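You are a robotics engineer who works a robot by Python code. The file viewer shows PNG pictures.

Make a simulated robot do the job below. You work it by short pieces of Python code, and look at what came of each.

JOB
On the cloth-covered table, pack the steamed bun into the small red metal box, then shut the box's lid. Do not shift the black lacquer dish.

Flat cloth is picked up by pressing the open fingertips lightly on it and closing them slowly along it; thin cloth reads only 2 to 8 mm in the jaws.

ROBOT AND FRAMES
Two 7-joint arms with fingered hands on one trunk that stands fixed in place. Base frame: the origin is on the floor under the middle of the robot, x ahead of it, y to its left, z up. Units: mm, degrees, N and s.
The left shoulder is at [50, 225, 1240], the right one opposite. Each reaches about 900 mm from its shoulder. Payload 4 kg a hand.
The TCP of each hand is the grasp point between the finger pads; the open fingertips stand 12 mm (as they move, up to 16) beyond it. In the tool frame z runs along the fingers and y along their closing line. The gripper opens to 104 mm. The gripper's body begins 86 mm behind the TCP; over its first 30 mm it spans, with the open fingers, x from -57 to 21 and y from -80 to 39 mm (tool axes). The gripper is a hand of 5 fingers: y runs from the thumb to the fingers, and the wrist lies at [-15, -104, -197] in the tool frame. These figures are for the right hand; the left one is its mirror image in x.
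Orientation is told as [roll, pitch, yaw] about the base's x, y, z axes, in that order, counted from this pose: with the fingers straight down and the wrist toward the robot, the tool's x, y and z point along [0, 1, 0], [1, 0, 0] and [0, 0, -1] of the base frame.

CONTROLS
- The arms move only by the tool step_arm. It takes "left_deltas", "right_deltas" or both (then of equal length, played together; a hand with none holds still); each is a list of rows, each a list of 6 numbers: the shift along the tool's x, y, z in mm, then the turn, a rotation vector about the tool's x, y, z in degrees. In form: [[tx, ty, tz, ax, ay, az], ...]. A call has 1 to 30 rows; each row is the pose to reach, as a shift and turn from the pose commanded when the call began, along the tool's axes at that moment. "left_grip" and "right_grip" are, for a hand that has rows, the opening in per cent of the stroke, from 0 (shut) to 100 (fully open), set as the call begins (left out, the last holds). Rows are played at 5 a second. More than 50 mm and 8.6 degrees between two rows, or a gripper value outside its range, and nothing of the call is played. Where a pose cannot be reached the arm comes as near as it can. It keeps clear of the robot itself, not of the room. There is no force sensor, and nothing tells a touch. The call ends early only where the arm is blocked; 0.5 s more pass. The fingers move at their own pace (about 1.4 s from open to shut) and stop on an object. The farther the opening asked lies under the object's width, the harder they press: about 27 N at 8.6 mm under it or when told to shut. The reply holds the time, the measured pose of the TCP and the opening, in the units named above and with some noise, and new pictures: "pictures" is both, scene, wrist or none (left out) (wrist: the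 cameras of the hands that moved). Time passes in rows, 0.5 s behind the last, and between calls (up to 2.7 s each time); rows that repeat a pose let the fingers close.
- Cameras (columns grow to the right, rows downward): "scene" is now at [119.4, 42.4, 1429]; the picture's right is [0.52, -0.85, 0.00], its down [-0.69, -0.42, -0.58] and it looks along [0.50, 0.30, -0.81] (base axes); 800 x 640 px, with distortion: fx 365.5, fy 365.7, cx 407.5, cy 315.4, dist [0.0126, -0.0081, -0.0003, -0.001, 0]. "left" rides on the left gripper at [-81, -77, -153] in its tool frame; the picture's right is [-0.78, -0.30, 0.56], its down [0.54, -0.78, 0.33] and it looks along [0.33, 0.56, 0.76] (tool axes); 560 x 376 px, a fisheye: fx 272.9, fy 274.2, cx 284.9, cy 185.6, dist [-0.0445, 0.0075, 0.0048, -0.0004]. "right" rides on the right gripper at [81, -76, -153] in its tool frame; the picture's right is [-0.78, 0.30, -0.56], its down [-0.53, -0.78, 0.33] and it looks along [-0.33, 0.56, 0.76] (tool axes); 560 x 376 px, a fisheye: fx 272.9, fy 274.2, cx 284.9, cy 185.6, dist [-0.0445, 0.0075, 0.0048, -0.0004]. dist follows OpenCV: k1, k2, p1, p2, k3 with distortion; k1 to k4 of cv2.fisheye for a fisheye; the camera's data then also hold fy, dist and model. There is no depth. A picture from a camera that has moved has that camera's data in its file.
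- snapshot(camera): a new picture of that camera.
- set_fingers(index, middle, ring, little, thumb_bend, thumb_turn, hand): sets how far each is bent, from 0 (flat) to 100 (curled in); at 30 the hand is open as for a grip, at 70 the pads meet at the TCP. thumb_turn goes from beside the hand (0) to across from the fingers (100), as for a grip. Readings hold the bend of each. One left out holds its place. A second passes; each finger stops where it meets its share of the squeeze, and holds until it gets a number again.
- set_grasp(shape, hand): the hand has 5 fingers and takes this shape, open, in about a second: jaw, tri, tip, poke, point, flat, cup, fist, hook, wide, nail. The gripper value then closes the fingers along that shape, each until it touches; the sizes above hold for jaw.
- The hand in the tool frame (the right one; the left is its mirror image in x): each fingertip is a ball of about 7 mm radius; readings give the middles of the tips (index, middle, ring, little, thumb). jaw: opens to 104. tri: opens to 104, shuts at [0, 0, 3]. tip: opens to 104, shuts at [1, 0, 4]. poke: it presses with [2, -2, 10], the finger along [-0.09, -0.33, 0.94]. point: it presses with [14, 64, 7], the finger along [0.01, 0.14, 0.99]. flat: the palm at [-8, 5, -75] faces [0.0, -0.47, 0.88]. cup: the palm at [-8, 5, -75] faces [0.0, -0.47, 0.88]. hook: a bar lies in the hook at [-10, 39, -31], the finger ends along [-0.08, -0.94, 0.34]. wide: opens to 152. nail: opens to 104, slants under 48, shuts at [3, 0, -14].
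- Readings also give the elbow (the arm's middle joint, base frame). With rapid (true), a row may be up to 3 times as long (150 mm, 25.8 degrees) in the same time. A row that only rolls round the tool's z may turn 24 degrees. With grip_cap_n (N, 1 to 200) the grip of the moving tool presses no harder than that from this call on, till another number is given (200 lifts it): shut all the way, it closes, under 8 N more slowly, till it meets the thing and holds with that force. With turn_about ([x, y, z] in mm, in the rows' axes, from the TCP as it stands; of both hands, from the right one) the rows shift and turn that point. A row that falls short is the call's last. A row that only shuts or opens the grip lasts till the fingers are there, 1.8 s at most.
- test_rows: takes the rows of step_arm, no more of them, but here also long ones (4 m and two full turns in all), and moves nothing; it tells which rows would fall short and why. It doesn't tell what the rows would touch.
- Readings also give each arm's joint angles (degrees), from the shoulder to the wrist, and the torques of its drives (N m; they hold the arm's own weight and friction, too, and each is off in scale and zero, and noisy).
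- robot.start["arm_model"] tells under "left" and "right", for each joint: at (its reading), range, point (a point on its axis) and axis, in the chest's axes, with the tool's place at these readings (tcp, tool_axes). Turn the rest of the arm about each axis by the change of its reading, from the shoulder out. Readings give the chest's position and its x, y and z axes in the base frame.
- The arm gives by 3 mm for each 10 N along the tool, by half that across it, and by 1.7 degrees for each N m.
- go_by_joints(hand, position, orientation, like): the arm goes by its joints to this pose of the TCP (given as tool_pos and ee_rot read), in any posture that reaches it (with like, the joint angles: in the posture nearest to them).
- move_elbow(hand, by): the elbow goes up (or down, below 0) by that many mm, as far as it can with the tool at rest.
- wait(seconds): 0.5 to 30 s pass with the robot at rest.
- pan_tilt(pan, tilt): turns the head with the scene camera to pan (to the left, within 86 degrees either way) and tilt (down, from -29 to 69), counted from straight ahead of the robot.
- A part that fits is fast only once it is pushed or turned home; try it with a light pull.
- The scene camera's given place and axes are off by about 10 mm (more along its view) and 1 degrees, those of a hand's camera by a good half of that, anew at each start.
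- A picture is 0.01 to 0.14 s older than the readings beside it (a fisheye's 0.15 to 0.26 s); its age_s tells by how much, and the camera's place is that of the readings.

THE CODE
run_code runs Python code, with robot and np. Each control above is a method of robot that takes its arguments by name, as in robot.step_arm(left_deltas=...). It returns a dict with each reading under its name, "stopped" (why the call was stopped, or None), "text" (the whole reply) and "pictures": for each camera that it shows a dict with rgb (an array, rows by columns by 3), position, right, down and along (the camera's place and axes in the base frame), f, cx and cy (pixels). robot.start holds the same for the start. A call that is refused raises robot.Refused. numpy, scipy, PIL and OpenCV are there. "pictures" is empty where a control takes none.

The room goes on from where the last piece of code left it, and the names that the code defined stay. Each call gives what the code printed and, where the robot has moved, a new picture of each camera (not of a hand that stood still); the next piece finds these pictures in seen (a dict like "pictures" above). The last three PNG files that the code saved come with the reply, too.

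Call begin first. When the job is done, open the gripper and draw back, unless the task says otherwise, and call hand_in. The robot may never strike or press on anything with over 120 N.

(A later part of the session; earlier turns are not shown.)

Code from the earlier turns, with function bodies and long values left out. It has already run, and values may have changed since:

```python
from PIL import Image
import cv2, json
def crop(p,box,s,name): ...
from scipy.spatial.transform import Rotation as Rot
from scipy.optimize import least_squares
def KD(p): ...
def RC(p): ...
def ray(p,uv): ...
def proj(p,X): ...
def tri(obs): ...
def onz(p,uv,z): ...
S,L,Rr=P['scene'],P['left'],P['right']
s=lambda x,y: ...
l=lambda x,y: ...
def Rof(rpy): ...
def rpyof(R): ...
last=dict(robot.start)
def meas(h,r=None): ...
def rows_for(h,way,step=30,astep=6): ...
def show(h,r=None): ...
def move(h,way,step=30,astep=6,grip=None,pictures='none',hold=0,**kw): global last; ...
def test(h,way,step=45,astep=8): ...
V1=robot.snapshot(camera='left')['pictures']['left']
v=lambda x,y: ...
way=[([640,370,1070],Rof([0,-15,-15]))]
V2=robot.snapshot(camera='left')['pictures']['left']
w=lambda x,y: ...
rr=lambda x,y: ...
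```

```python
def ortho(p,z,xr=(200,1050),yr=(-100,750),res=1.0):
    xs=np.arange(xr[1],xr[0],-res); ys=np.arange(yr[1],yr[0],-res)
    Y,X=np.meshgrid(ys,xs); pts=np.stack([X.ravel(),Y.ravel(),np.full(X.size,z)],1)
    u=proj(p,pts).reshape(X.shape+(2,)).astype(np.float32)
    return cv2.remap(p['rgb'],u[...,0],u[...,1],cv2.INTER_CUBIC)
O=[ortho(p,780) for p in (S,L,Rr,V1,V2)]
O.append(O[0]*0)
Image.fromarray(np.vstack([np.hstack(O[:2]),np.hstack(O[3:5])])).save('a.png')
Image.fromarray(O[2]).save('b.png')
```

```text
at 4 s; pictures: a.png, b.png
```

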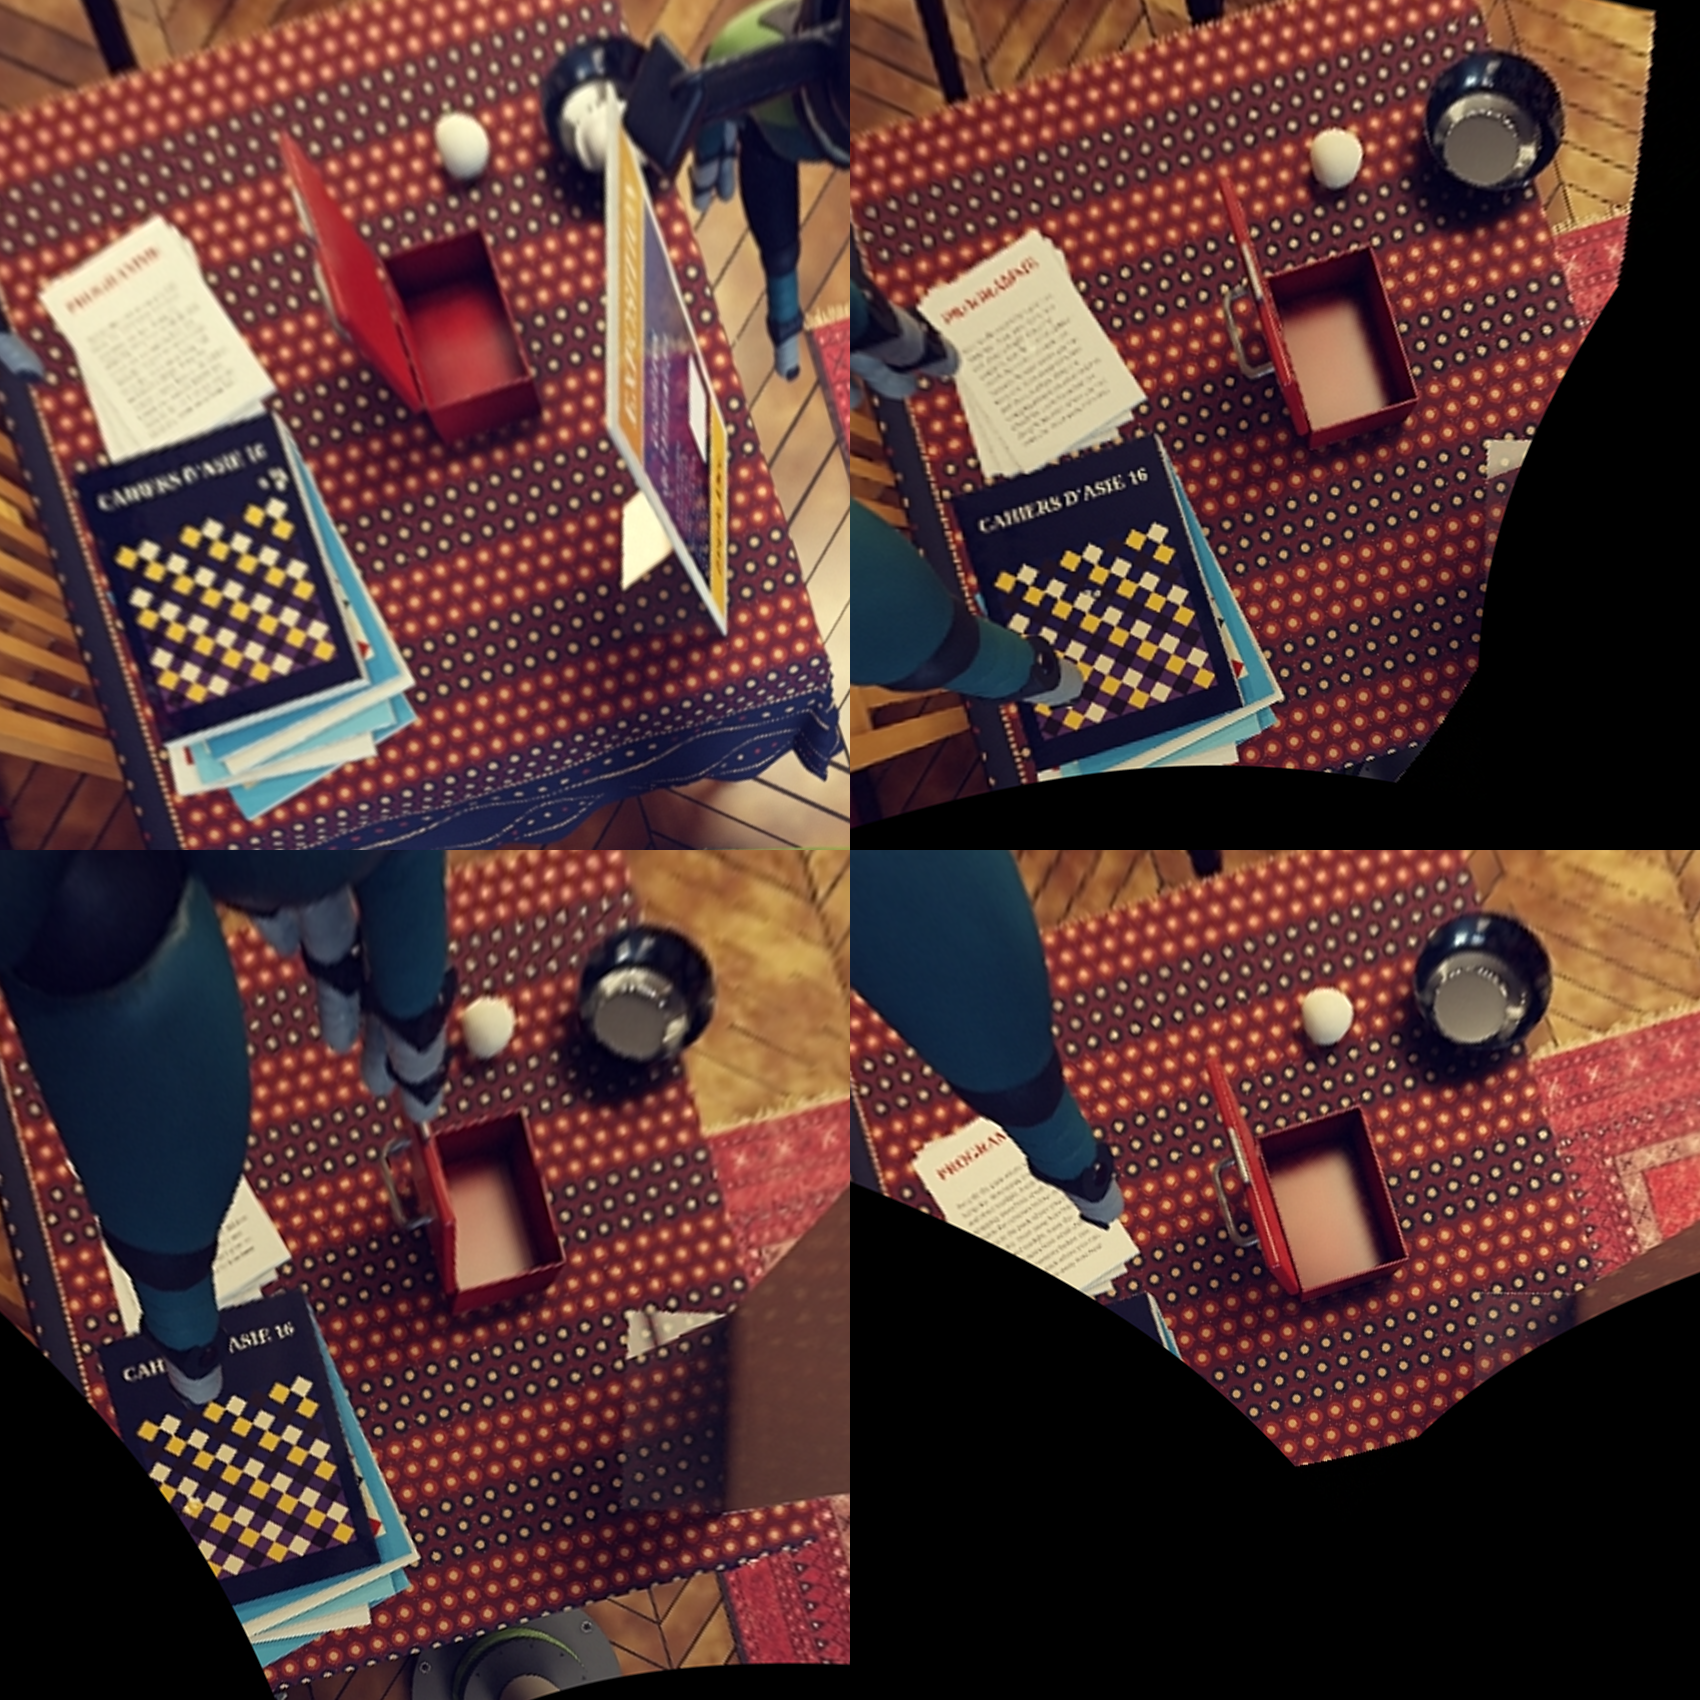

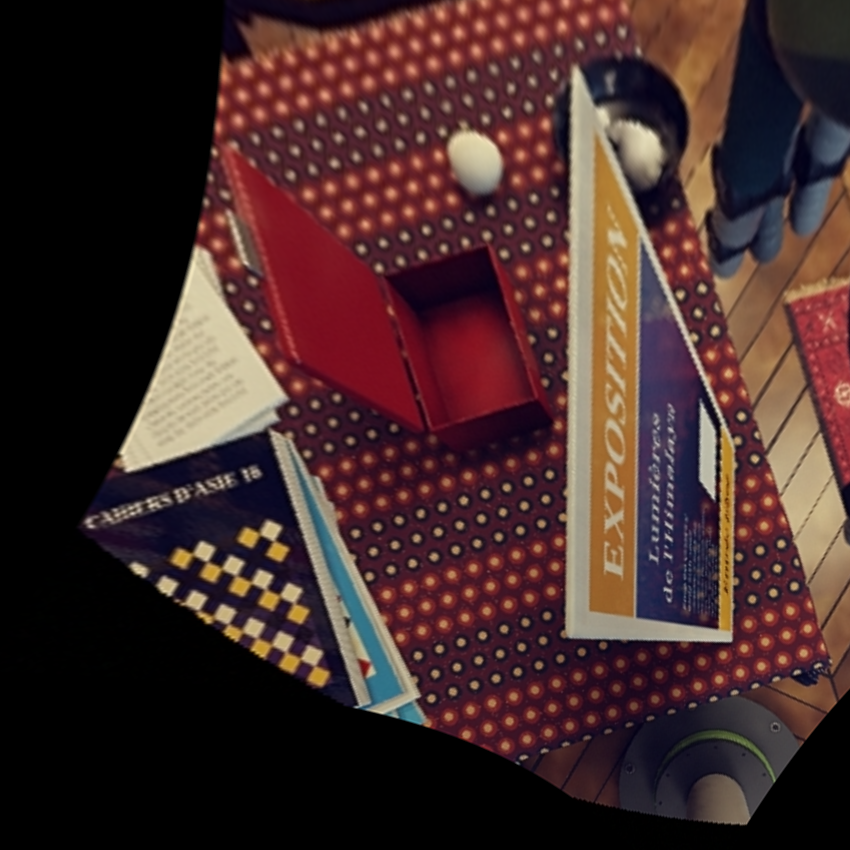

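```python
def oinv(p,x,y,z=780): return (p,tuple(proj(p,[1050-y,750-x,z])[0]))
views={'S':(S,'scene'),'L':(L,'left'),'Rr':(Rr,'right'),'V1':(V1,'left'),'V2':(V2,'left')}
def vname(p):
    for k,(q,_) in views.items():
        if q is p: return k
OB={'bun':[s(510,277),l(299,284),rr(657,321),v(540,283),w(658,740)],
'FR':[s(472,378),l(430,408),rr(547,376),v(599,273),w(815,790)],
'NR':[s(436,603),l(664,712),rr(316,586),v(724,271),w(1118,903)],
'NL':[s(210,563),l(420,852),rr(112,405)],
'FL':[s(276,347),l(224,522),rr(371,233),w(692,988)],
'lidF':[s(234,160),l(83,374),rr(424,15),w(533,950)],
'lidN':[s(152,385),l(335,745),rr(130,150)],
'paperR':[oinv(S,274,389),oinv(L,1146-850,398),oinv(Rr,288,400),oinv(V1,291,1258-850),oinv(V2,1139-850,1253-850)],
'magFR':[oinv(S,270,411),oinv(L,1153-850,435),oinv(Rr,270,432),oinv(V1,302,1293-850),oinv(V2,1141-850,1292-850)],
'magNR':[oinv(S,413,682),oinv(L,1283-850,700),oinv(Rr,420,697),oinv(V1,419,1557-850)],
'posterF':[s(808,312),rr(893,430),v(686,9),w(1308,200)],
'posterN':[s(542,750),(Rr,(75,199)),v(972,24)],
'corner':[s(877,145),rr(1035,435),w(607,453),v(494,188)],
'posterB':[oinv(S,724,636),oinv(Rr,731,640)],
}
def adj(p,d):
    q=dict(p); R=RC(p); q['position']=np.array(p['position'])+R@d[:3]
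    Rn=R@Rot.from_rotvec(np.radians(d[3:])).as_matrix(); q['right'],q['down'],q['along']=Rn.T; return q
def BA(OB,plane=(),sig={}):
    names=list(OB); vs=list(views); cams=['scene','left','right']
    X0=np.array([tri(OB[k])[0] if k not in plane else onz(*OB[k][0],780) for k in names])
    byv={vn:[(i,uv,sig.get(k,0.8)) for i,k in enumerate(names) for p,uv in OB[k] if p is views[vn][0]] for vn in vs}
    nv=len(vs)
    def unpack(x):
        M={c:x[6*i:6*i+6] for i,c in enumerate(cams)}; E={vn:x[18+6*i:24+6*i] for i,vn in enumerate(vs)}
        z=x[18+6*nv]; X=x[19+6*nv:].reshape(-1,3); return M,E,z,X
    pl=[i for i,k in enumerate(names) if k in plane]
    def f(x):
        M,E,z,X=unpack(x); res=[]
        for vn in vs:
            if not byv[vn]: continue
            p,c=views[vn]; q=adj(p,M[c]+E[vn])
            idx=[a[0] for a in byv[vn]]; uv=np.array([a[1] for a in byv[vn]]); sg=np.array([a[2] for a in byv[vn]])
            res.append(((proj(q,X[idx])-uv)/sg[:,None]).ravel())
        res.append(M['scene']/[7,7,12,.8,.8,.8])
        for c in('left','right'): res.append(M[c]/[4,4,7,.5,.5,.5])
        for vn in vs: res.append(E[vn]/[.7,.7,.7,.12,.12,.12])
        res.append((X[pl,2]-z)/0.3); res.append([(z-780)/100])
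        return np.concatenate(res)
    x0=np.concatenate([np.zeros(18+6*nv),[780],X0.ravel()])
    sol=least_squares(f,x0,loss='soft_l1',f_scale=2,x_scale='jac',max_nfev=40)
    M,E,z,X=unpack(sol.x)
    C=np.linalg.pinv(sol.jac.T@sol.jac); sd=np.sqrt(np.diag(C))
    print('rms',np.sqrt(np.mean(sol.fun**2)),'z',z,'+-',sd[18+6*nv])
    for c in cams: print(c,np.round(M[c],2).tolist())
    return M,E,z,dict(zip(names,X))
M,E,zt,XP=BA(OB,plane=('corner','paperR','posterB'))
for k in XP: print(k,XP[k])
```

```text
rms 0.8405559217773554 z 757.8655512550931 +- 7.8213259128306785
scene [-1.08, 5.92, -14.55, -0.68, 0.32, -0.46]
left [-4.39, 1.37, 6.6, -0.39, -0.66, -0.79]
right [1.56, -0.83, 0.52, -0.06, 0.47, -0.77]
bun [904.3 279.7 767.6]
FR [788.9 250.7 799.2]
NR [646.  202.  796.2]
NL [613.8 304.  795.5]
FL [759.2 348.6 796.7]
lidF [753.  376.7 899.8]
lidN [604.4 327.9 901.3]
paperR [661.2 474.  757.9]
magFR [609.  456.2 794.3]
magNR [354.  328.7 770.1]
posterF [ 625.5   92.3 1033.8]
posterN [ 412.8   92.4 1036.1]
corner [1142.1  147.5  757.8]
posterB [413.3  11.  757.8]
at 4 s; pictures: none, as the robot has not moved
```

```python
def snap(name,cam='left'):
    r=robot.snapshot(camera=cam); p=r['pictures'][cam]; views[name]=(p,cam); reads[name]=r; return p
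reads={}
ims=[]
for nm,pos,rpy in [('V3',[680,470,1050],[0,-10,0]),('V4',[690,330,1040],[0,-10,25]),('V5',[520,400,1010],[0,0,25])]:
    way=[(pos,Rof(rpy))]; t=test('left',way); print(t.split('\n')[0])
    if not t.startswith('every'): continue
    move('left',way,hold=2); ims.append(snap(nm)['rgb']); snap('S'+nm,'scene')
Image.fromarray(np.vstack(ims)).resize((840,int(376*1.5*len(ims))),Image.BICUBIC).save('a.png')
```

```text
every row is in reach
t 5.6 stopped None pos [682.5, 469.2, 1050.5] rot [0.0, -9.7, -0.3] w 103.9 
  q [50.2, 50.8, -24.0, 76.4, 53.2, -66.3, 3.9] tq [18.01, 10.47, 6.12, 4.26, 0.0, 0.66, 0.02] elbow [239.3, 489.4, 1111.1]
  err 2.7 0.4
every row is in reach
t 7.4 stopped None pos [689.9, 330.0, 1041.8] rot [0.1, -10.1, 24.9] w 103.9 
  q [52.5, 35.4, -33.5, 89.0, 18.6, -86.3, 46.4] tq [20.11, 5.84, 5.98, 4.25, -0.5, 0.6, -0.11] elbow [294.5, 422.0, 1074.9]
  err 1.8 0.2
every row is in reach
t 9.4 stopped None pos [520.3, 400.9, 1009.7] rot [-0.1, 0.0, 25.0] w 103.9 
  q [27.4, 58.6, -16.7, 115.3, 38.7, -91.5, 51.1] tq [12.65, 13.44, 6.3, 2.4, -0.36, 0.44, -0.07] elbow [155.9, 519.7, 1083.0]
  err 1.0 0.1
at 9 s; pictures: scene, left, a.png
```

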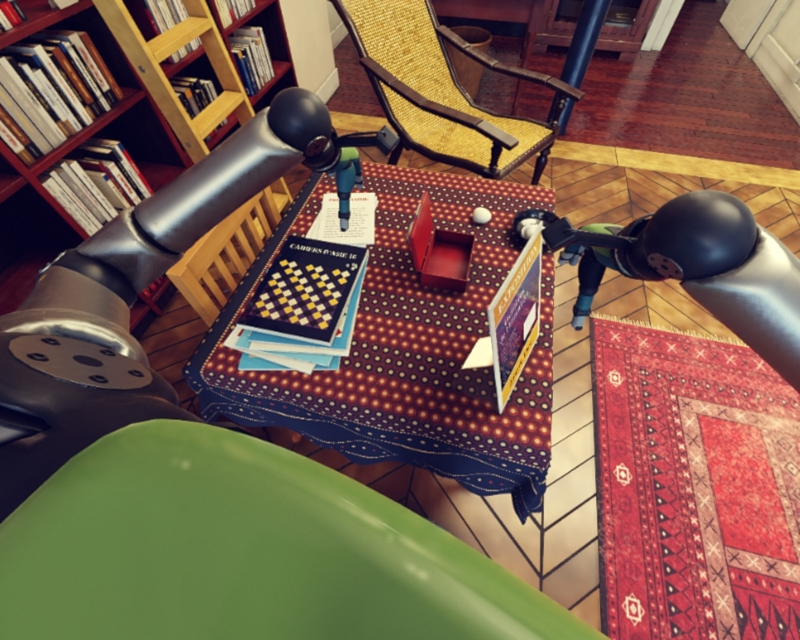

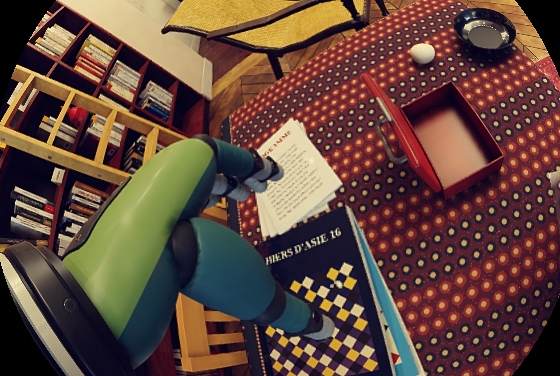

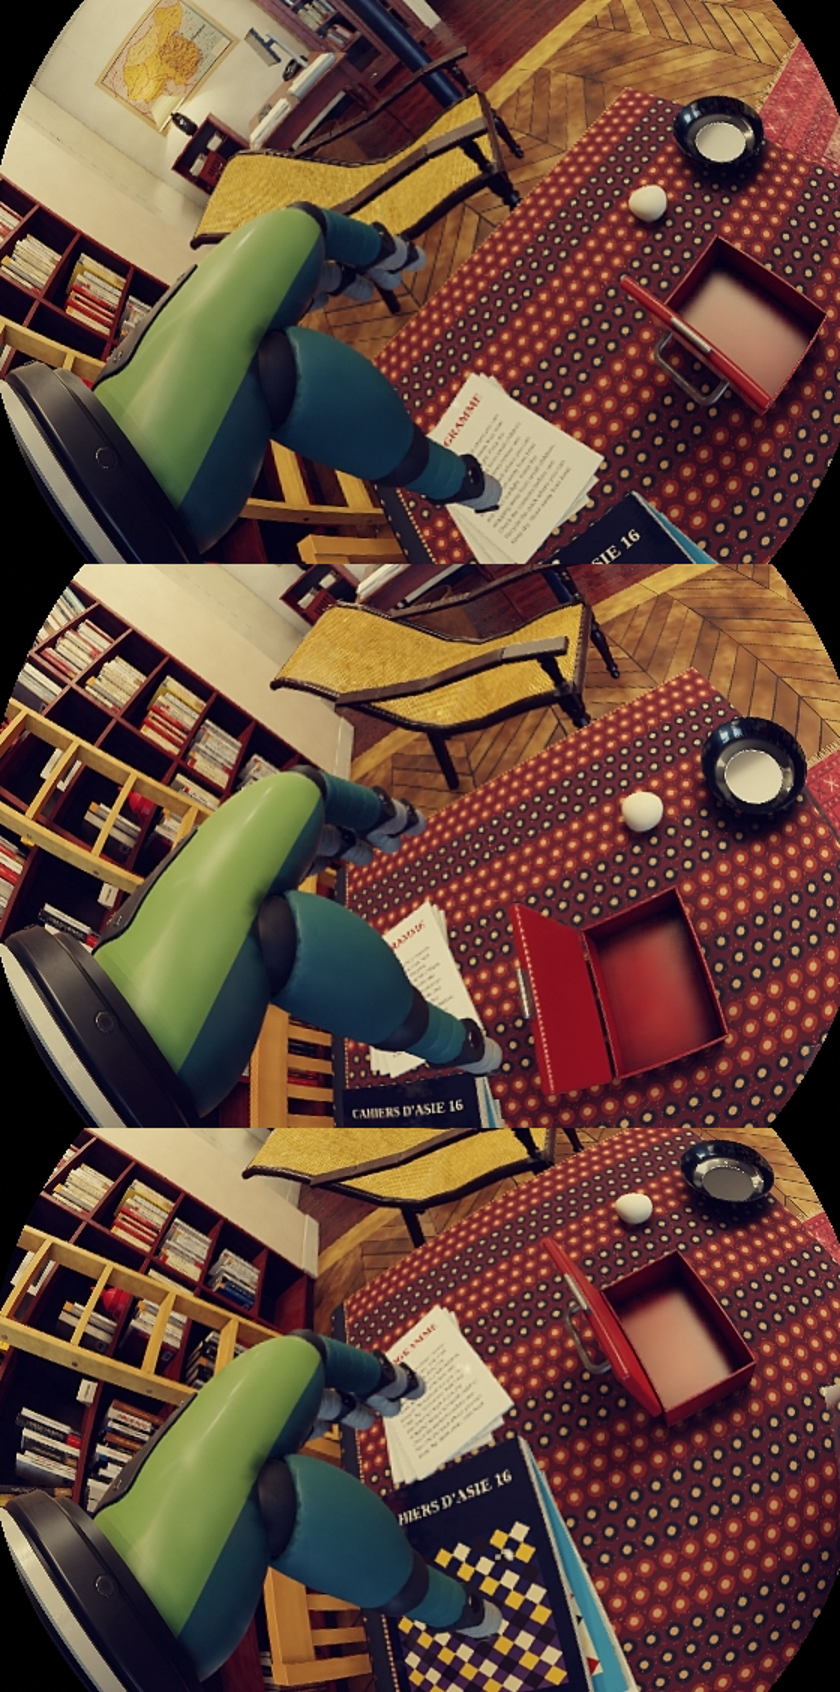

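```python
V3,V4,V5=[views[k][0] for k in('V3','V4','V5')]
SV={k:views.pop('S'+k)[0] for k in('V3','V4','V5')}
a3=lambda x,y:(V3,(x/1.5-.33,y/1.5-.33)); a4=lambda x,y:(V4,(x/1.5-.33,(y-564)/1.5-.33)); a5=lambda x,y:(V5,(x/1.5-.33,(y-1128)/1.5-.33))
OB['bun']+=[a3(647,203),a4(642,811),a5(633,1208)]
OB['FR']+=[a3(718,237),a4(677,888),a5(677,1249)]
OB['NR']+=[a3(826,313),a4(727,1039),a5(756,1361)]
OB['NL']+=[a4(616,1080),a5(665,1413)]
OB['FL']+=[a4(585,931)]
OB['lidF']+=[a3(622,279),a4(514,906),a5(545,1239)]
OB['lidN']+=[a3(768,403),a4(553,1093)]
OB['paperR']+=[a3(602,455),a5(514,1405)]
OB['magFR']+=[a3(632,491),a5(517,1437)]
OB['corner']+=[a3(626,87),a4(694,668)]
M,E,zt,XP=BA(OB,plane=('corner','paperR','posterB'))
for k in XP: print(k,XP[k])
def cal(vn): p,c=views[vn]; return adj(p,M[c]+E.get(vn,0))
for k in OB:
    print(k,[(vname(p),np.round(proj(cal(vname(p)),XP[k])[0]-uv,1).tolist()) for p,uv in OB[k] if np.linalg.norm(proj(cal(vname(p)),XP[k])[0]-uv)>1.5])
```

```text
rms 0.9072504338989694 z 746.4673347149696 +- 5.802455055125101
scene [-2.05, 7.31, -18.83, -0.86, 0.68, -0.01]
left [-4.54, -0.95, 8.86, -0.03, -0.17, -0.24]
right [2.89, 3.2, 2.16, -0.51, 0.68, -0.46]
bun [914.8 272.8 756.9]
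FR [795.7 243.1 791. ]
NR [648.7 196.6 790.5]
NL [616.6 299.8 789. ]
FL [767.2 343.4 787.1]
lidF [760.  372.2 893.7]
lidN [610.4 324.4 892.9]
paperR [669.6 472.8 746.5]
magFR [615.  453.4 786.5]
magNR [355.1 327.6 762.1]
posterF [ 626.9   85.6 1030.6]
posterN [ 412.9   88.  1032.9]
corner [1155.1  136.3  746.4]
posterB [412.8   4.6 746.5]
bun [('V1', [-1.1, 1.5])]
FR []
NR [('V4', [0.8, -1.3])]
NL []
FL []
lidF []
lidN []
paperR []
magFR [('V2', [1.9, -0.7]), ('V3', [-1.1, 1.2])]
magNR [('L', [-1.0, -2.0]), ('V1', [1.2, -1.3])]
posterF []
posterN []
corner []
posterB []
at 9 s; pictures: none, as the robot has not moved
```

```python
from PIL import ImageDraw
def tips(h,r):
    p,R=meas(h,r); return p+np.array(r[h+'_fingertips'])@R.T
def overlay(p,X,box,sc,q=None):
    im=Image.fromarray(p['rgb']).crop(box); im=im.resize((im.width*sc,im.height*sc),Image.BICUBIC); d=ImageDraw.Draw(im)
    for pp,col in((p,'lime'),(q,'magenta')):
        if pp is None: continue
        for u in proj(pp,X):
            x,y=(u[0]+.5-box[0])*sc,(u[1]+.5-box[1])*sc; d.ellipse([x-3,y-3,x+3,y+3],outline=col,width=2)
    return im
st=robot.start
A=[overlay(S,tips('right',st),(530,230,630,340),5,adj(S,M['scene'])),overlay(S,tips('left',st),(260,120,360,230),5,adj(S,M['scene']))]
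for k in('V3','V4'):
    T=tips('left',reads[k]); c=proj(SV[k],T).mean(0).astype(int); A.append(overlay(SV[k],T,(c[0]-50,c[1]-55,c[0]+50,c[1]+55),5,adj(SV[k],M['scene'])))
Image.fromarray(np.vstack([np.hstack([np.array(a) for a in A[:2]]),np.hstack([np.array(a) for a in A[2:]])])).save('a.png')
overlay(V5,tips('left',reads['V5']),(180,120,380,370),4,adj(V5,M['left'])).save('b.png')
```

```text
Traceback (most recent call last):
  File "code12", line 15, in <module>
    T=tips('left',reads[k]); c=proj(SV[k],T).mean(0).astype(int); A.append(overlay(SV[k],T,(c[0]-50,c[1]-55,c[0]+50,c[1]+55),5,adj(SV[k],M['scene'])))
  File "code12", line 4, in tips
    p,R=meas(h,r); return p+np.array(r[h+'_fingertips'])@R.T
        ~~~~^^^^^
  File "code4", line 8, in meas
    r=r or last; return np.array(r[h+'_tool_pos'],float),Rof(r[h+'_ee_rot'])
                                 ~^^^^^^^^^^^^^^^
KeyError: 'left_tool_pos'
at 9 s; pictures: none, as the robot has not moved
```

```python
print(reads['V3'].keys())
ft=last['left_fingertips']
for k,pos,rot in(('V3',[682.5,469.2,1050.5],[0,-9.7,-.3]),('V4',[689.9,330,1041.8],[.1,-10.1,24.9]),('V5',[520.3,400.9,1009.7],[-.1,0,25])):
    reads[k]={'left_tool_pos':pos,'left_ee_rot':rot,'left_fingertips':ft}
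A=A[:2]
for k in('V3','V4'):
    T=tips('left',reads[k]); c=proj(SV[k],T).mean(0).astype(int); A.append(overlay(SV[k],T,(c[0]-50,c[1]-55,c[0]+50,c[1]+55),5,adj(SV[k],M['scene'])))
Image.fromarray(np.vstack([np.hstack([np.array(a) for a in A[:2]]),np.hstack([np.array(a) for a in A[2:]])])).save('a.png')
overlay(V5,tips('left',reads['V5']),(180,120,380,370),4,adj(V5,M['left'])).save('b.png')
```

```text
dict_keys(['stopped', 'text', 'taken', 'pictures'])
at 9 s; pictures: a.png, b.png
```

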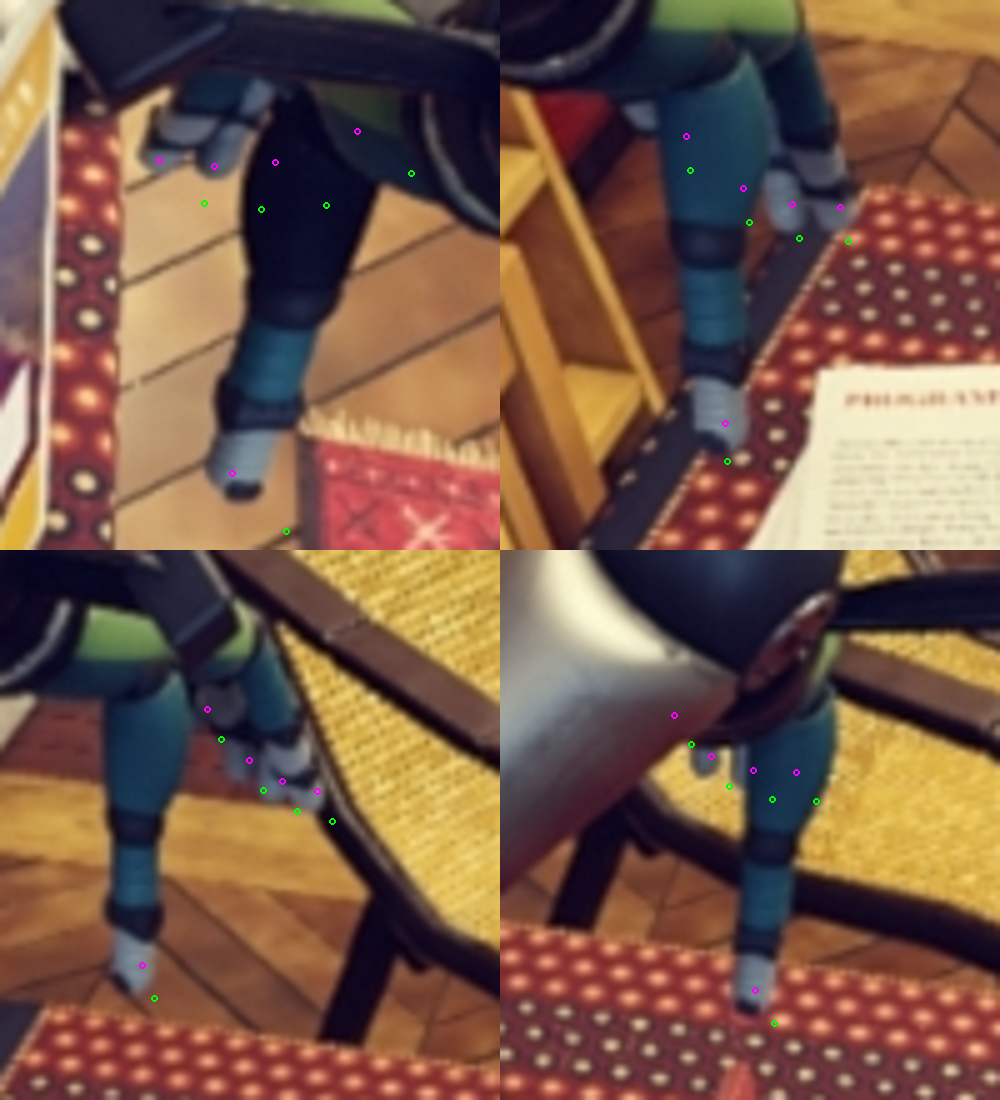

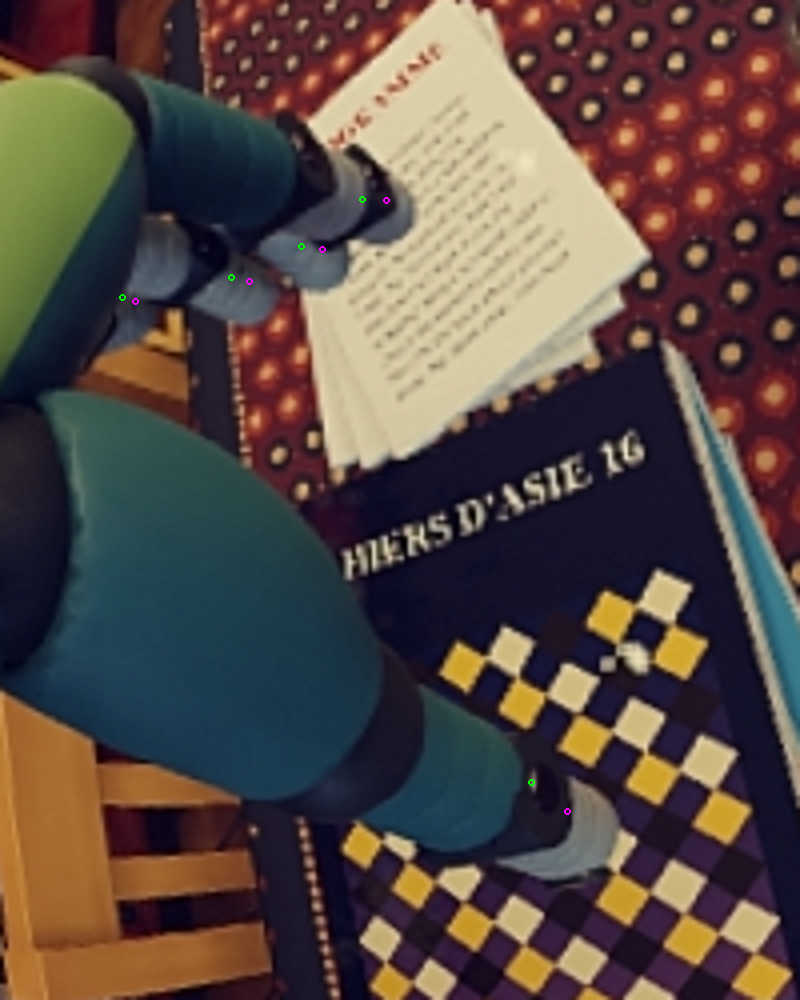

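```python
from scipy.spatial import cKDTree
from scipy import ndimage as ndi
def dots(p,q,z):
    g=p['rgb'].astype(np.float32); g=g[...,1]*0.7+g[...,2]*0.3
    d=ndi.gaussian_filter(g,1.0)-ndi.gaussian_filter(g,2.6)
    mx=(d==ndi.maximum_filter(d,5))&(d>7)
    out=[]
    for y,x in zip(*np.nonzero(mx)):
        if not(4<x<g.shape[1]-5 and 4<y<g.shape[0]-5): continue
        wv=np.clip(d[y-3:y+4,x-3:x+4]-0.3*d[y,x],0,None); lab,_=ndi.label(wv>0); wv=wv*(lab==lab[3,3]); cy,cx=ndi.center_of_mass(wv)
        uv=(x+cx-3,y+cy-3); o,dr=ray(q,uv)
        if dr[2]>-0.45: continue
        X=o+dr*(z-o[2])/dr[2]
        rgb=p['rgb'][y-4:y+5,x-4:x+5].reshape(-1,3).mean(0)
        if rgb[0]<1.25*rgb[1]: continue
        # table frame
        a=np.radians(17.); t=np.array([[np.cos(a),np.sin(a)],[-np.sin(a),np.cos(a)]])@X[:2]
        if 420<t[0]<1120 and -140<t[1]<330: out.append((uv,X))
    return out
def build_dots(tol=5,every=3):
    D={vn:dots(views[vn][0],cal(vn),zt) for vn in views}
    allp=[(vn,uv,X) for vn in D for uv,X in D[vn]]; T=cKDTree([a[2][:2] for a in allp]); used=set(); G={}
    for i,a in enumerate(allp):
        if i in used: continue
        nb=T.query_ball_point(a[2][:2],tol); c=np.mean([allp[j][2][:2] for j in nb],0); nb=[j for j in T.query_ball_point(c,tol) if j not in used]
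        vs=[allp[j][0] for j in nb]
        if len(set(vs))>=4 and len(set(vs))==len(vs):
            used|=set(nb); G['d%d'%i]=[(views[allp[j][0]][0],allp[j][1]) for j in nb]
    ks=list(G)[::every]; print({k:len(v) for k,v in D.items()},len(G)); return {k:G[k] for k in ks}
G=build_dots()
import time; t0=time.time()
M,E,zt,XP=BA({**OB,**G},plane=tuple(G),sig={k:0.3 for k in G}); print(time.time()-t0)
for k in OB: print(k,XP[k])
for k in E: print(k,np.round(E[k],2).tolist())
```

```text
{'S': 419, 'L': 468, 'Rr': 353, 'V1': 407, 'V2': 412, 'V3': 389, 'V4': 391, 'V5': 475} 407
rms 0.9006856673677931 z 740.4208806006975 +- 3.80167013680308
scene [-1.22, 6.74, -14.16, -0.62, 0.53, 0.65]
left [-3.51, -3.35, 13.23, 0.09, -0.39, 0.19]
right [4.11, 0.61, 6.75, -0.5, 0.4, -0.17]
27.34483814239502
bun [918.4 274.7 755. ]
FR [799.1 245.5 789.2]
NR [652.3 199.6 788.3]
NL [620.2 302.6 788.4]
FL [770.5 345.3 786.9]
lidF [763.9 373.4 892.9]
lidN [614.5 326.7 892. ]
paperR [672.8 474.3 750. ]
magFR [619.5 455.7 787. ]
magNR [359.7 330.5 764.3]
posterF [ 630.7   87.  1027.6]
posterN [ 417.4   90.5 1029.6]
corner [1164.8  136.7  738.4]
posterB [416.6   8.6 737.7]
S [-0.01, 0.06, -0.04, -0.01, 0.01, 0.01]
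L [-0.24, 0.14, 0.7, 0.11, 0.03, 0.07]
Rr [0.11, 0.02, 0.06, -0.03, 0.02, -0.01]
V1 [0.27, 0.0, 0.23, -0.99, -0.85, -1.14]
V2 [0.01, -0.65, 0.18, -0.02, 0.23, 0.19]
V3 [-0.34, 1.56, -0.33, -0.03, 0.06, 0.05]
V4 [-0.2, -0.14, -0.33, 0.02, 0.13, -0.08]
V5 [0.41, -0.61, -0.3, 0.22, -0.21, 0.05]
at 9 s; pictures: none, as the robot has not moved
```

```python
ims=[]
for pan,tilt in((65,45),(-25,50),(15,25),(20,50)):
    r=robot.pan_tilt(pan=pan,tilt=tilt); last=r; ims.append(r['pictures']['scene']['rgb'])
Image.fromarray(np.vstack([np.hstack(ims[:2]),np.hstack(ims[2:])])).save('a.png')
print(test('left',[([600,400,1010],Rof([0,-30,0])),([918,275,950],Rof([0,-30,0])),([918,275,760],Rof([0,-30,0]))]))
```

```text
left hand would fall short: row 13, 14, 15, 16, 17, 18 (row 13: the arm is stretched; short by 26.0 mm and 0.0 degrees; no clear posture reaches the last pose from here)
left fingertips at the last pose, as now bent (base frame): [[970.0, 268.0, 787.0], [971.0, 285.0, 786.0], [970.0, 302.0, 790.0], [958.0, 317.0, 805.0], [868.0, 274.0, 729.0]]
at 16 s; pictures: scene, a.png
```

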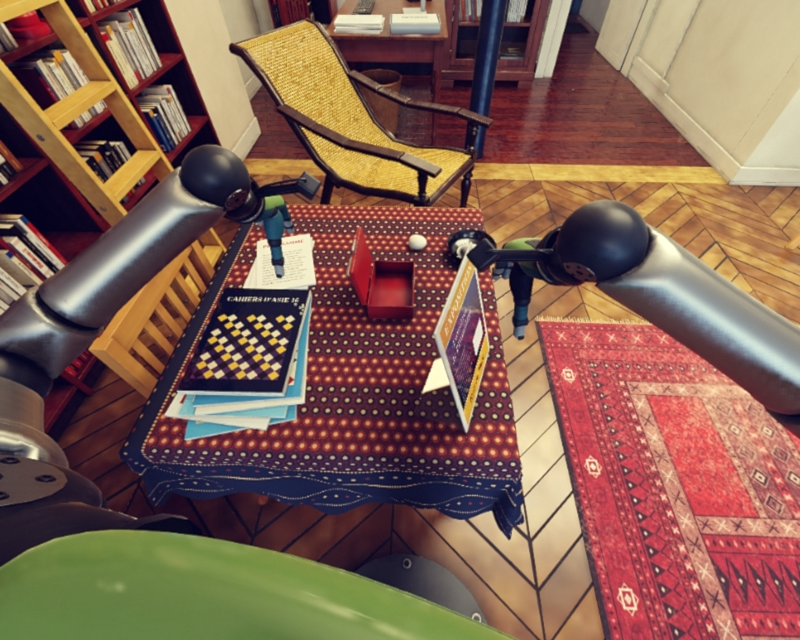

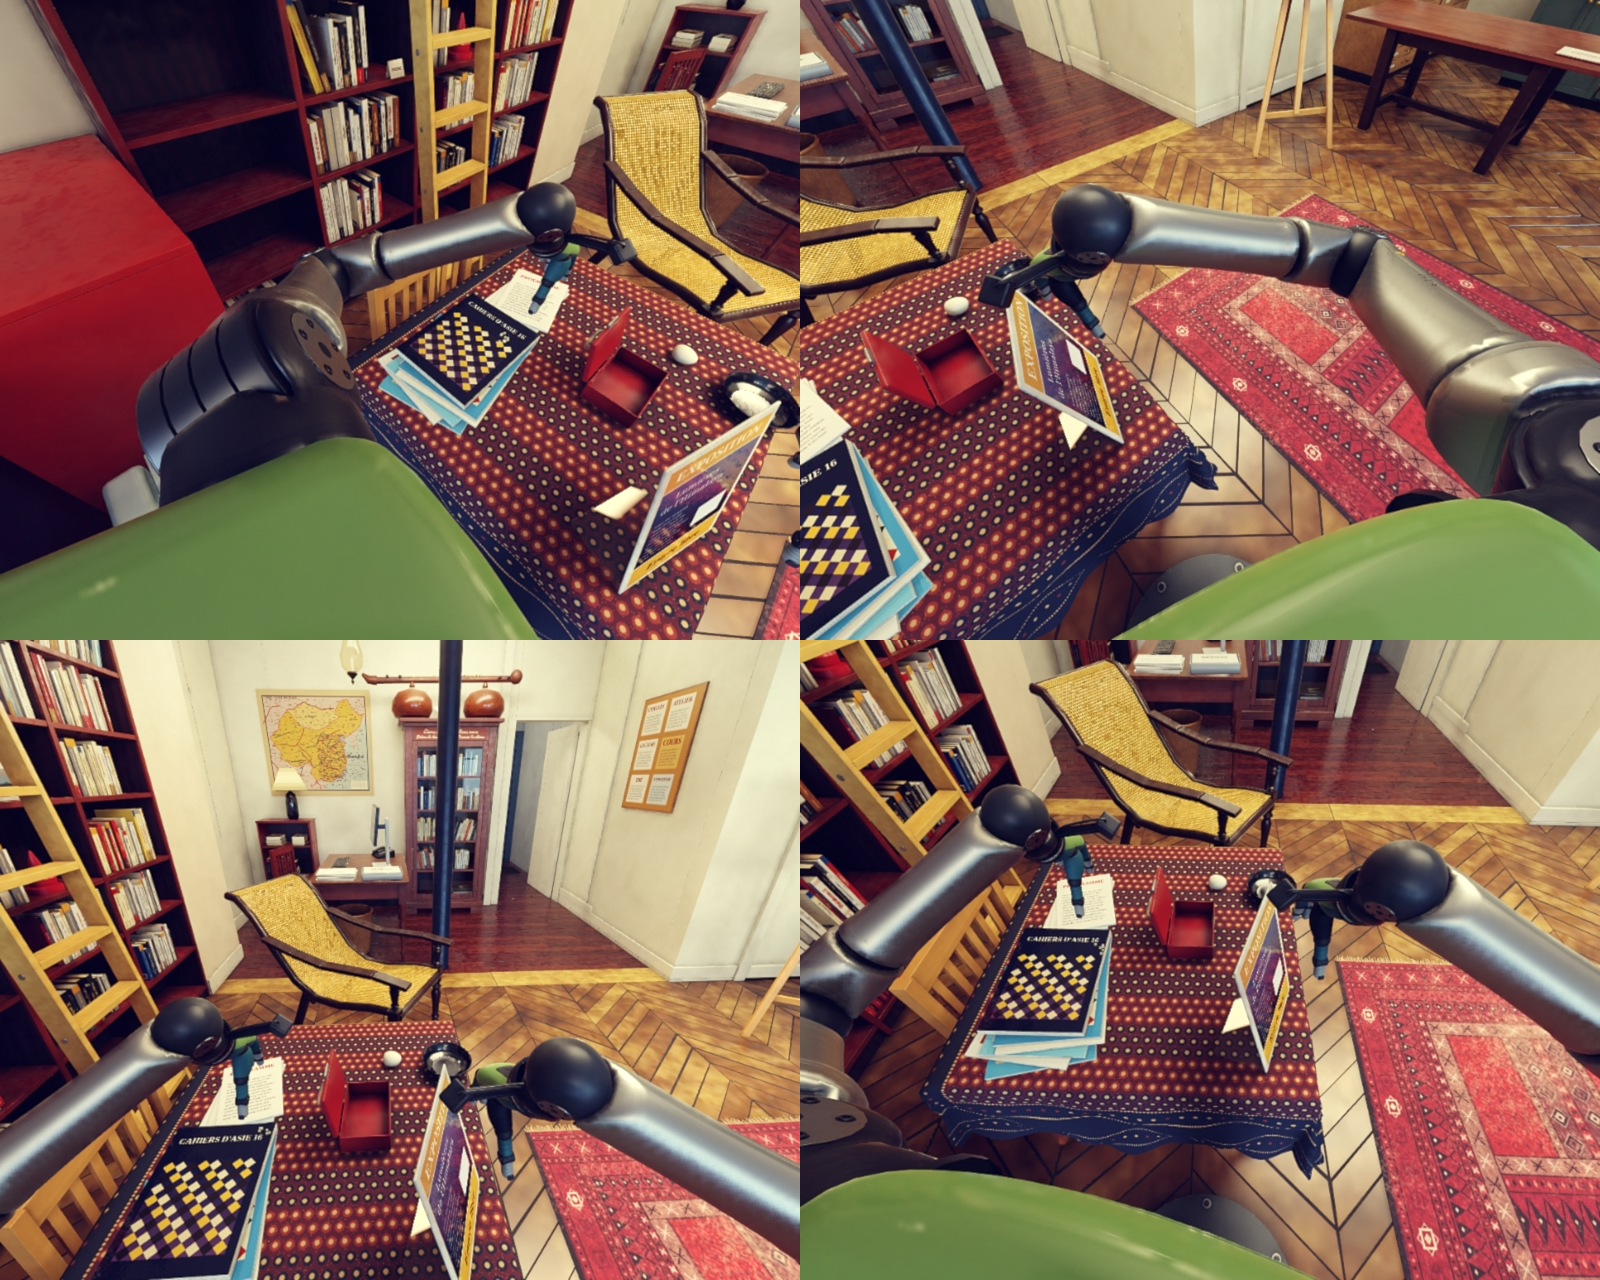

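```python
# camera mount in tool frame
p_,R_=np.array(st['left_tool_pos']),Rof(st['left_ee_rot'])
CM_p=R_.T@(L['position']-p_); CM_R=R_.T@RC(L); print(CM_p,np.round(CM_R.T,3).tolist())
def camat(pos,R):
    q=dict(L); q['position']=np.array(pos)+R@CM_p; q['right'],q['down'],q['along']=(R@CM_R).T; return adj(q,M['left'])
for pos,rpy in [([850,310,940],[0,-25,20]),([850,330,960],[0,-20,20]),([830,480,880],[0,-30,0]),([800,520,850],[0,-30,-15])]:
    q=camat(pos,Rof(rpy)); print(pos,rpy,q['position'],np.linalg.norm(q['position']-XP['bun']),proj(q,XP['bun']),'wrist',np.array(pos)+Rof(rpy)@[15,-104,-197], np.linalg.norm(np.array(pos)+Rof(rpy)@[15,-104,-197]-[50,225,1240]))
```

```text
[ -82.3  -77.1 -153.5] [[-0.776, -0.296, 0.557], [0.535, -0.777, 0.333], [0.334, 0.556, 0.761]]
[850, 310, 940] [0, -25, 20] [ 761.9  196.  1044.8] 338.7366374881108 [[422.3 266.4]] wrist [ 678.1  263.4 1074.6] 650.6127347752374
[850, 330, 960] [0, -20, 20] [ 770.9  219.3 1075.1] 356.8017734638911 [[435.1 257.3]] wrist [ 689.7  287.6 1109.5] 655.8826687692598
[830, 480, 880] [0, -30, 0] [699.5 403.1 973.8] 335.0954028316429 [[502.2 157.2]] wrist [641.4 495.  998.6] 693.5156777011085
[800, 520, 850] [0, -30, -15] [654.1 479.4 943.8] 384.0172168152167 [[457.5 111.3]] wrist [621.7 583.3 968.6] 727.2661554505552
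at 16 s; pictures: none, as the robot has not moved
```

```python
def snap(name,cam='left'):
    r=robot.snapshot(camera=cam); p=r['pictures'][cam]; views[name]=(p,cam); reads[name]=last; return p
def zoom(p,X,half=50,sc=6,q=None):
    u=proj(q or adj(p,M['left' if p['model']=='fisheye' else 'scene']),X)[0].round().astype(int); box=(u[0]-half,u[1]-half,u[0]+half,u[1]+half)
    im=Image.fromarray(p['rgb']).crop(box); print('box',tuple(int(b) for b in box),'sc',sc); return np.array(im.resize((im.width*sc,im.height*sc),Image.BICUBIC))
way=[([700,380,1010],Rof([0,-15,20])),([850,320,955],Rof([0,-25,20]))]
print(test('left',way).split('\n')[0]); move('left',way,hold=2); V6=snap('V6')
way=[([800,450,970],Rof([0,-28,5])),([805,490,890],Rof([0,-30,0]))]
t=test('left',way); print(t.split('\n')[0])
if t.startswith('every'): move('left',way,hold=2); V7=snap('V7')
Image.fromarray(np.hstack([zoom(V6,XP['bun']),zoom(V7,XP['bun'])])).save('a.png')
crop(V6,(0,0,560,376),2,'b.png')
```

```text
every row is in reach
t 18.7 stopped None pos [851.1, 318.0, 955.5] rot [0.3, -24.7, 19.6] w 103.9 
  q [60.1, 17.0, -36.5, 42.7, -0.6, -42.8, 46.4] tq [23.94, 2.4, 3.5, 6.36, -0.48, 0.56, 0.06] elbow [352.8, 316.2, 1086.2]
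  err 2.3 0.5
every row is in reach
t 20.9 stopped None pos [804.4, 488.9, 888.9] rot [0.0, -29.9, 0.1] w 103.9 
  q [56.4, 31.8, -33.7, 25.6, 96.1, -19.3, -54.8] tq [21.66, 7.67, 3.06, 5.61, 0.34, 0.54, 0.03] elbow [313.2, 400.8, 1086.1]
  err 1.7 0.1
box (383, 218, 483, 318) sc 6
box (448, 100, 548, 200) sc 6
at 21 s; pictures: scene, left, a.png, b.png
```

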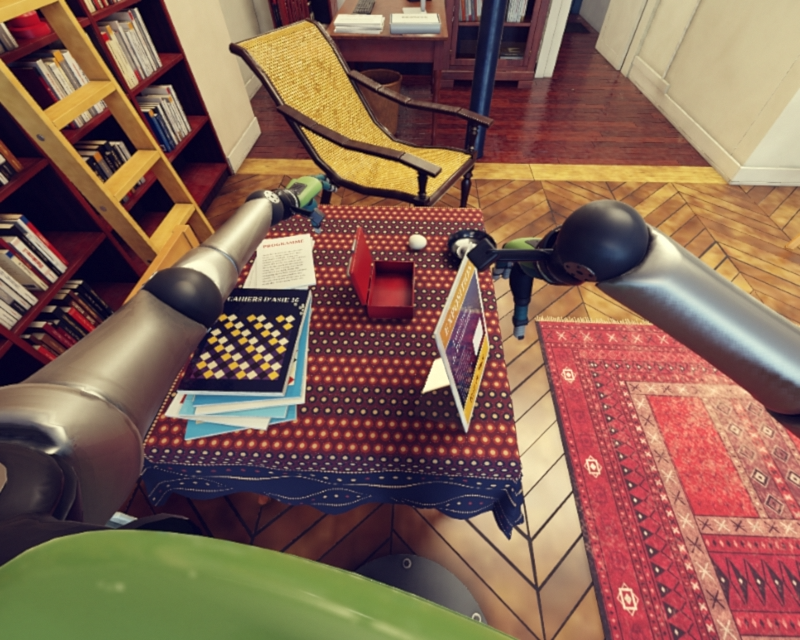

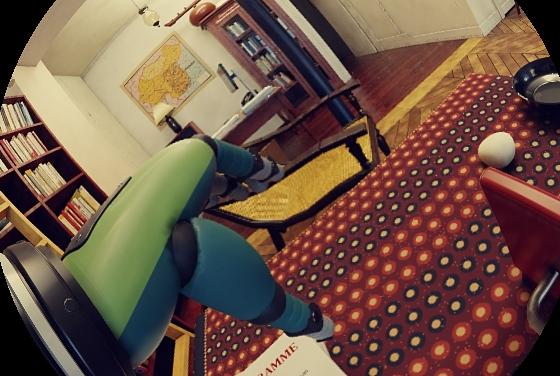

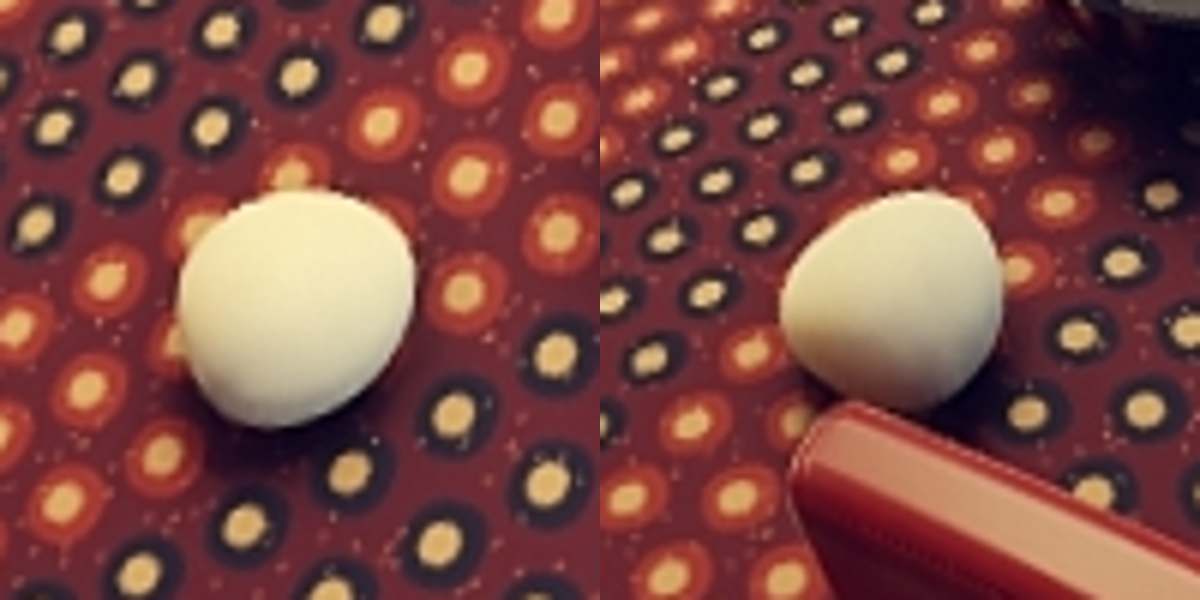

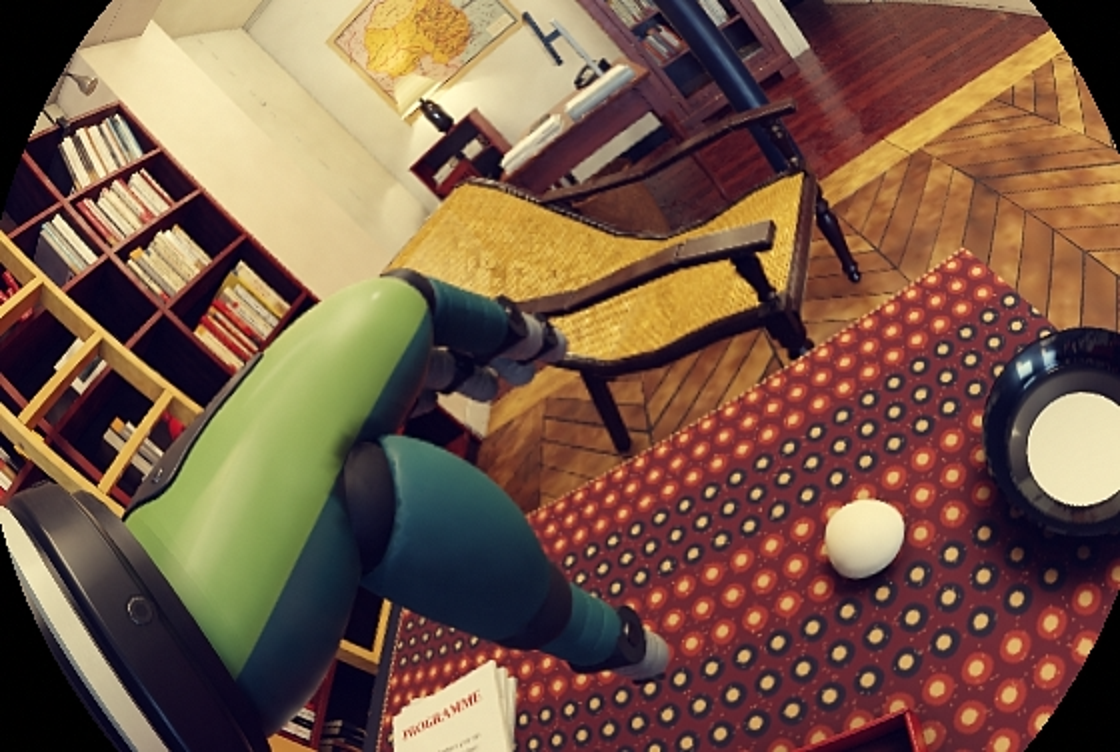

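```python
way=[([790,480,975],Rof([0,-28,0])),([600,300,990],Rof([0,-25,17]))]
print(test('left',way).split('\n')[0]); move('left',way,hold=2); V8=snap('V8')
FK={}
for g in (60,45,30,15,0):
    r=robot.step_arm(left_deltas=[[0]*6],left_grip=g); last=r
    print(g,r['left_gripper_width'],r['left_bend'],r['left_fingertips']); FK[g]=r
    if g in(30,0): FK['p%d'%g]=robot.snapshot(camera='left')['pictures']['left']
Image.fromarray(np.vstack([FK['p30']['rgb'],FK['p0']['rgb']])).resize((1120,1504),Image.BICUBIC).save('a.png')
```

```text
every row is in reach
t 23.8 stopped None pos [600.5, 300.3, 990.7] rot [-0.1, -25.3, 16.9] w 103.9 
  q [33.2, 49.9, -39.4, 116.0, 5.2, -74.6, 64.0] tq [14.39, 8.23, 6.76, 3.31, -0.76, 0.39, -0.04] elbow [194.3, 485.8, 1053.8]
  err 0.9 0.3
60 62.3 [46.0, 45.0, 46.0, 46.0, 46.0, 99.0] [[-6.4, 37.7, 3.7], [11.4, 40.2, 4.5], [27.3, 38.9, -0.3], [42.3, 41.2, -12.1], [-0.2, -36.3, 2.9]]
45 45.6 [52.0, 52.0, 52.0, 52.0, 53.0, 100.0] [[-6.1, 30.4, 4.2], [11.1, 30.3, 3.1], [27.3, 31.4, -0.3], [42.0, 32.9, -12.8], [0.8, -31.5, 3.2]]
30 29.5 [61.0, 59.0, 58.0, 58.0, 60.0, 100.0] [[-6.3, 19.1, 3.4], [10.4, 22.5, 3.1], [26.6, 24.2, 1.1], [42.9, 24.5, -11.9], [-1.0, -17.6, 2.0]]
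15 16.0 [65.0, 65.0, 64.0, 64.0, 64.0, 100.0] [[-6.1, 13.6, 4.7], [12.0, 14.1, 3.6], [27.4, 16.4, -0.1], [43.7, 17.0, -11.7], [-0.5, -14.0, 2.1]]
0 0.0 [70.0, 71.0, 71.0, 71.0, 70.0, 100.0] [[-5.3, 4.0, 3.8], [10.3, 4.2, 3.8], [27.8, 4.5, 0.6], [43.0, 5.3, -12.1], [0.3, -2.5, 1.7]]
at 30 s; pictures: scene, left, a.png
```

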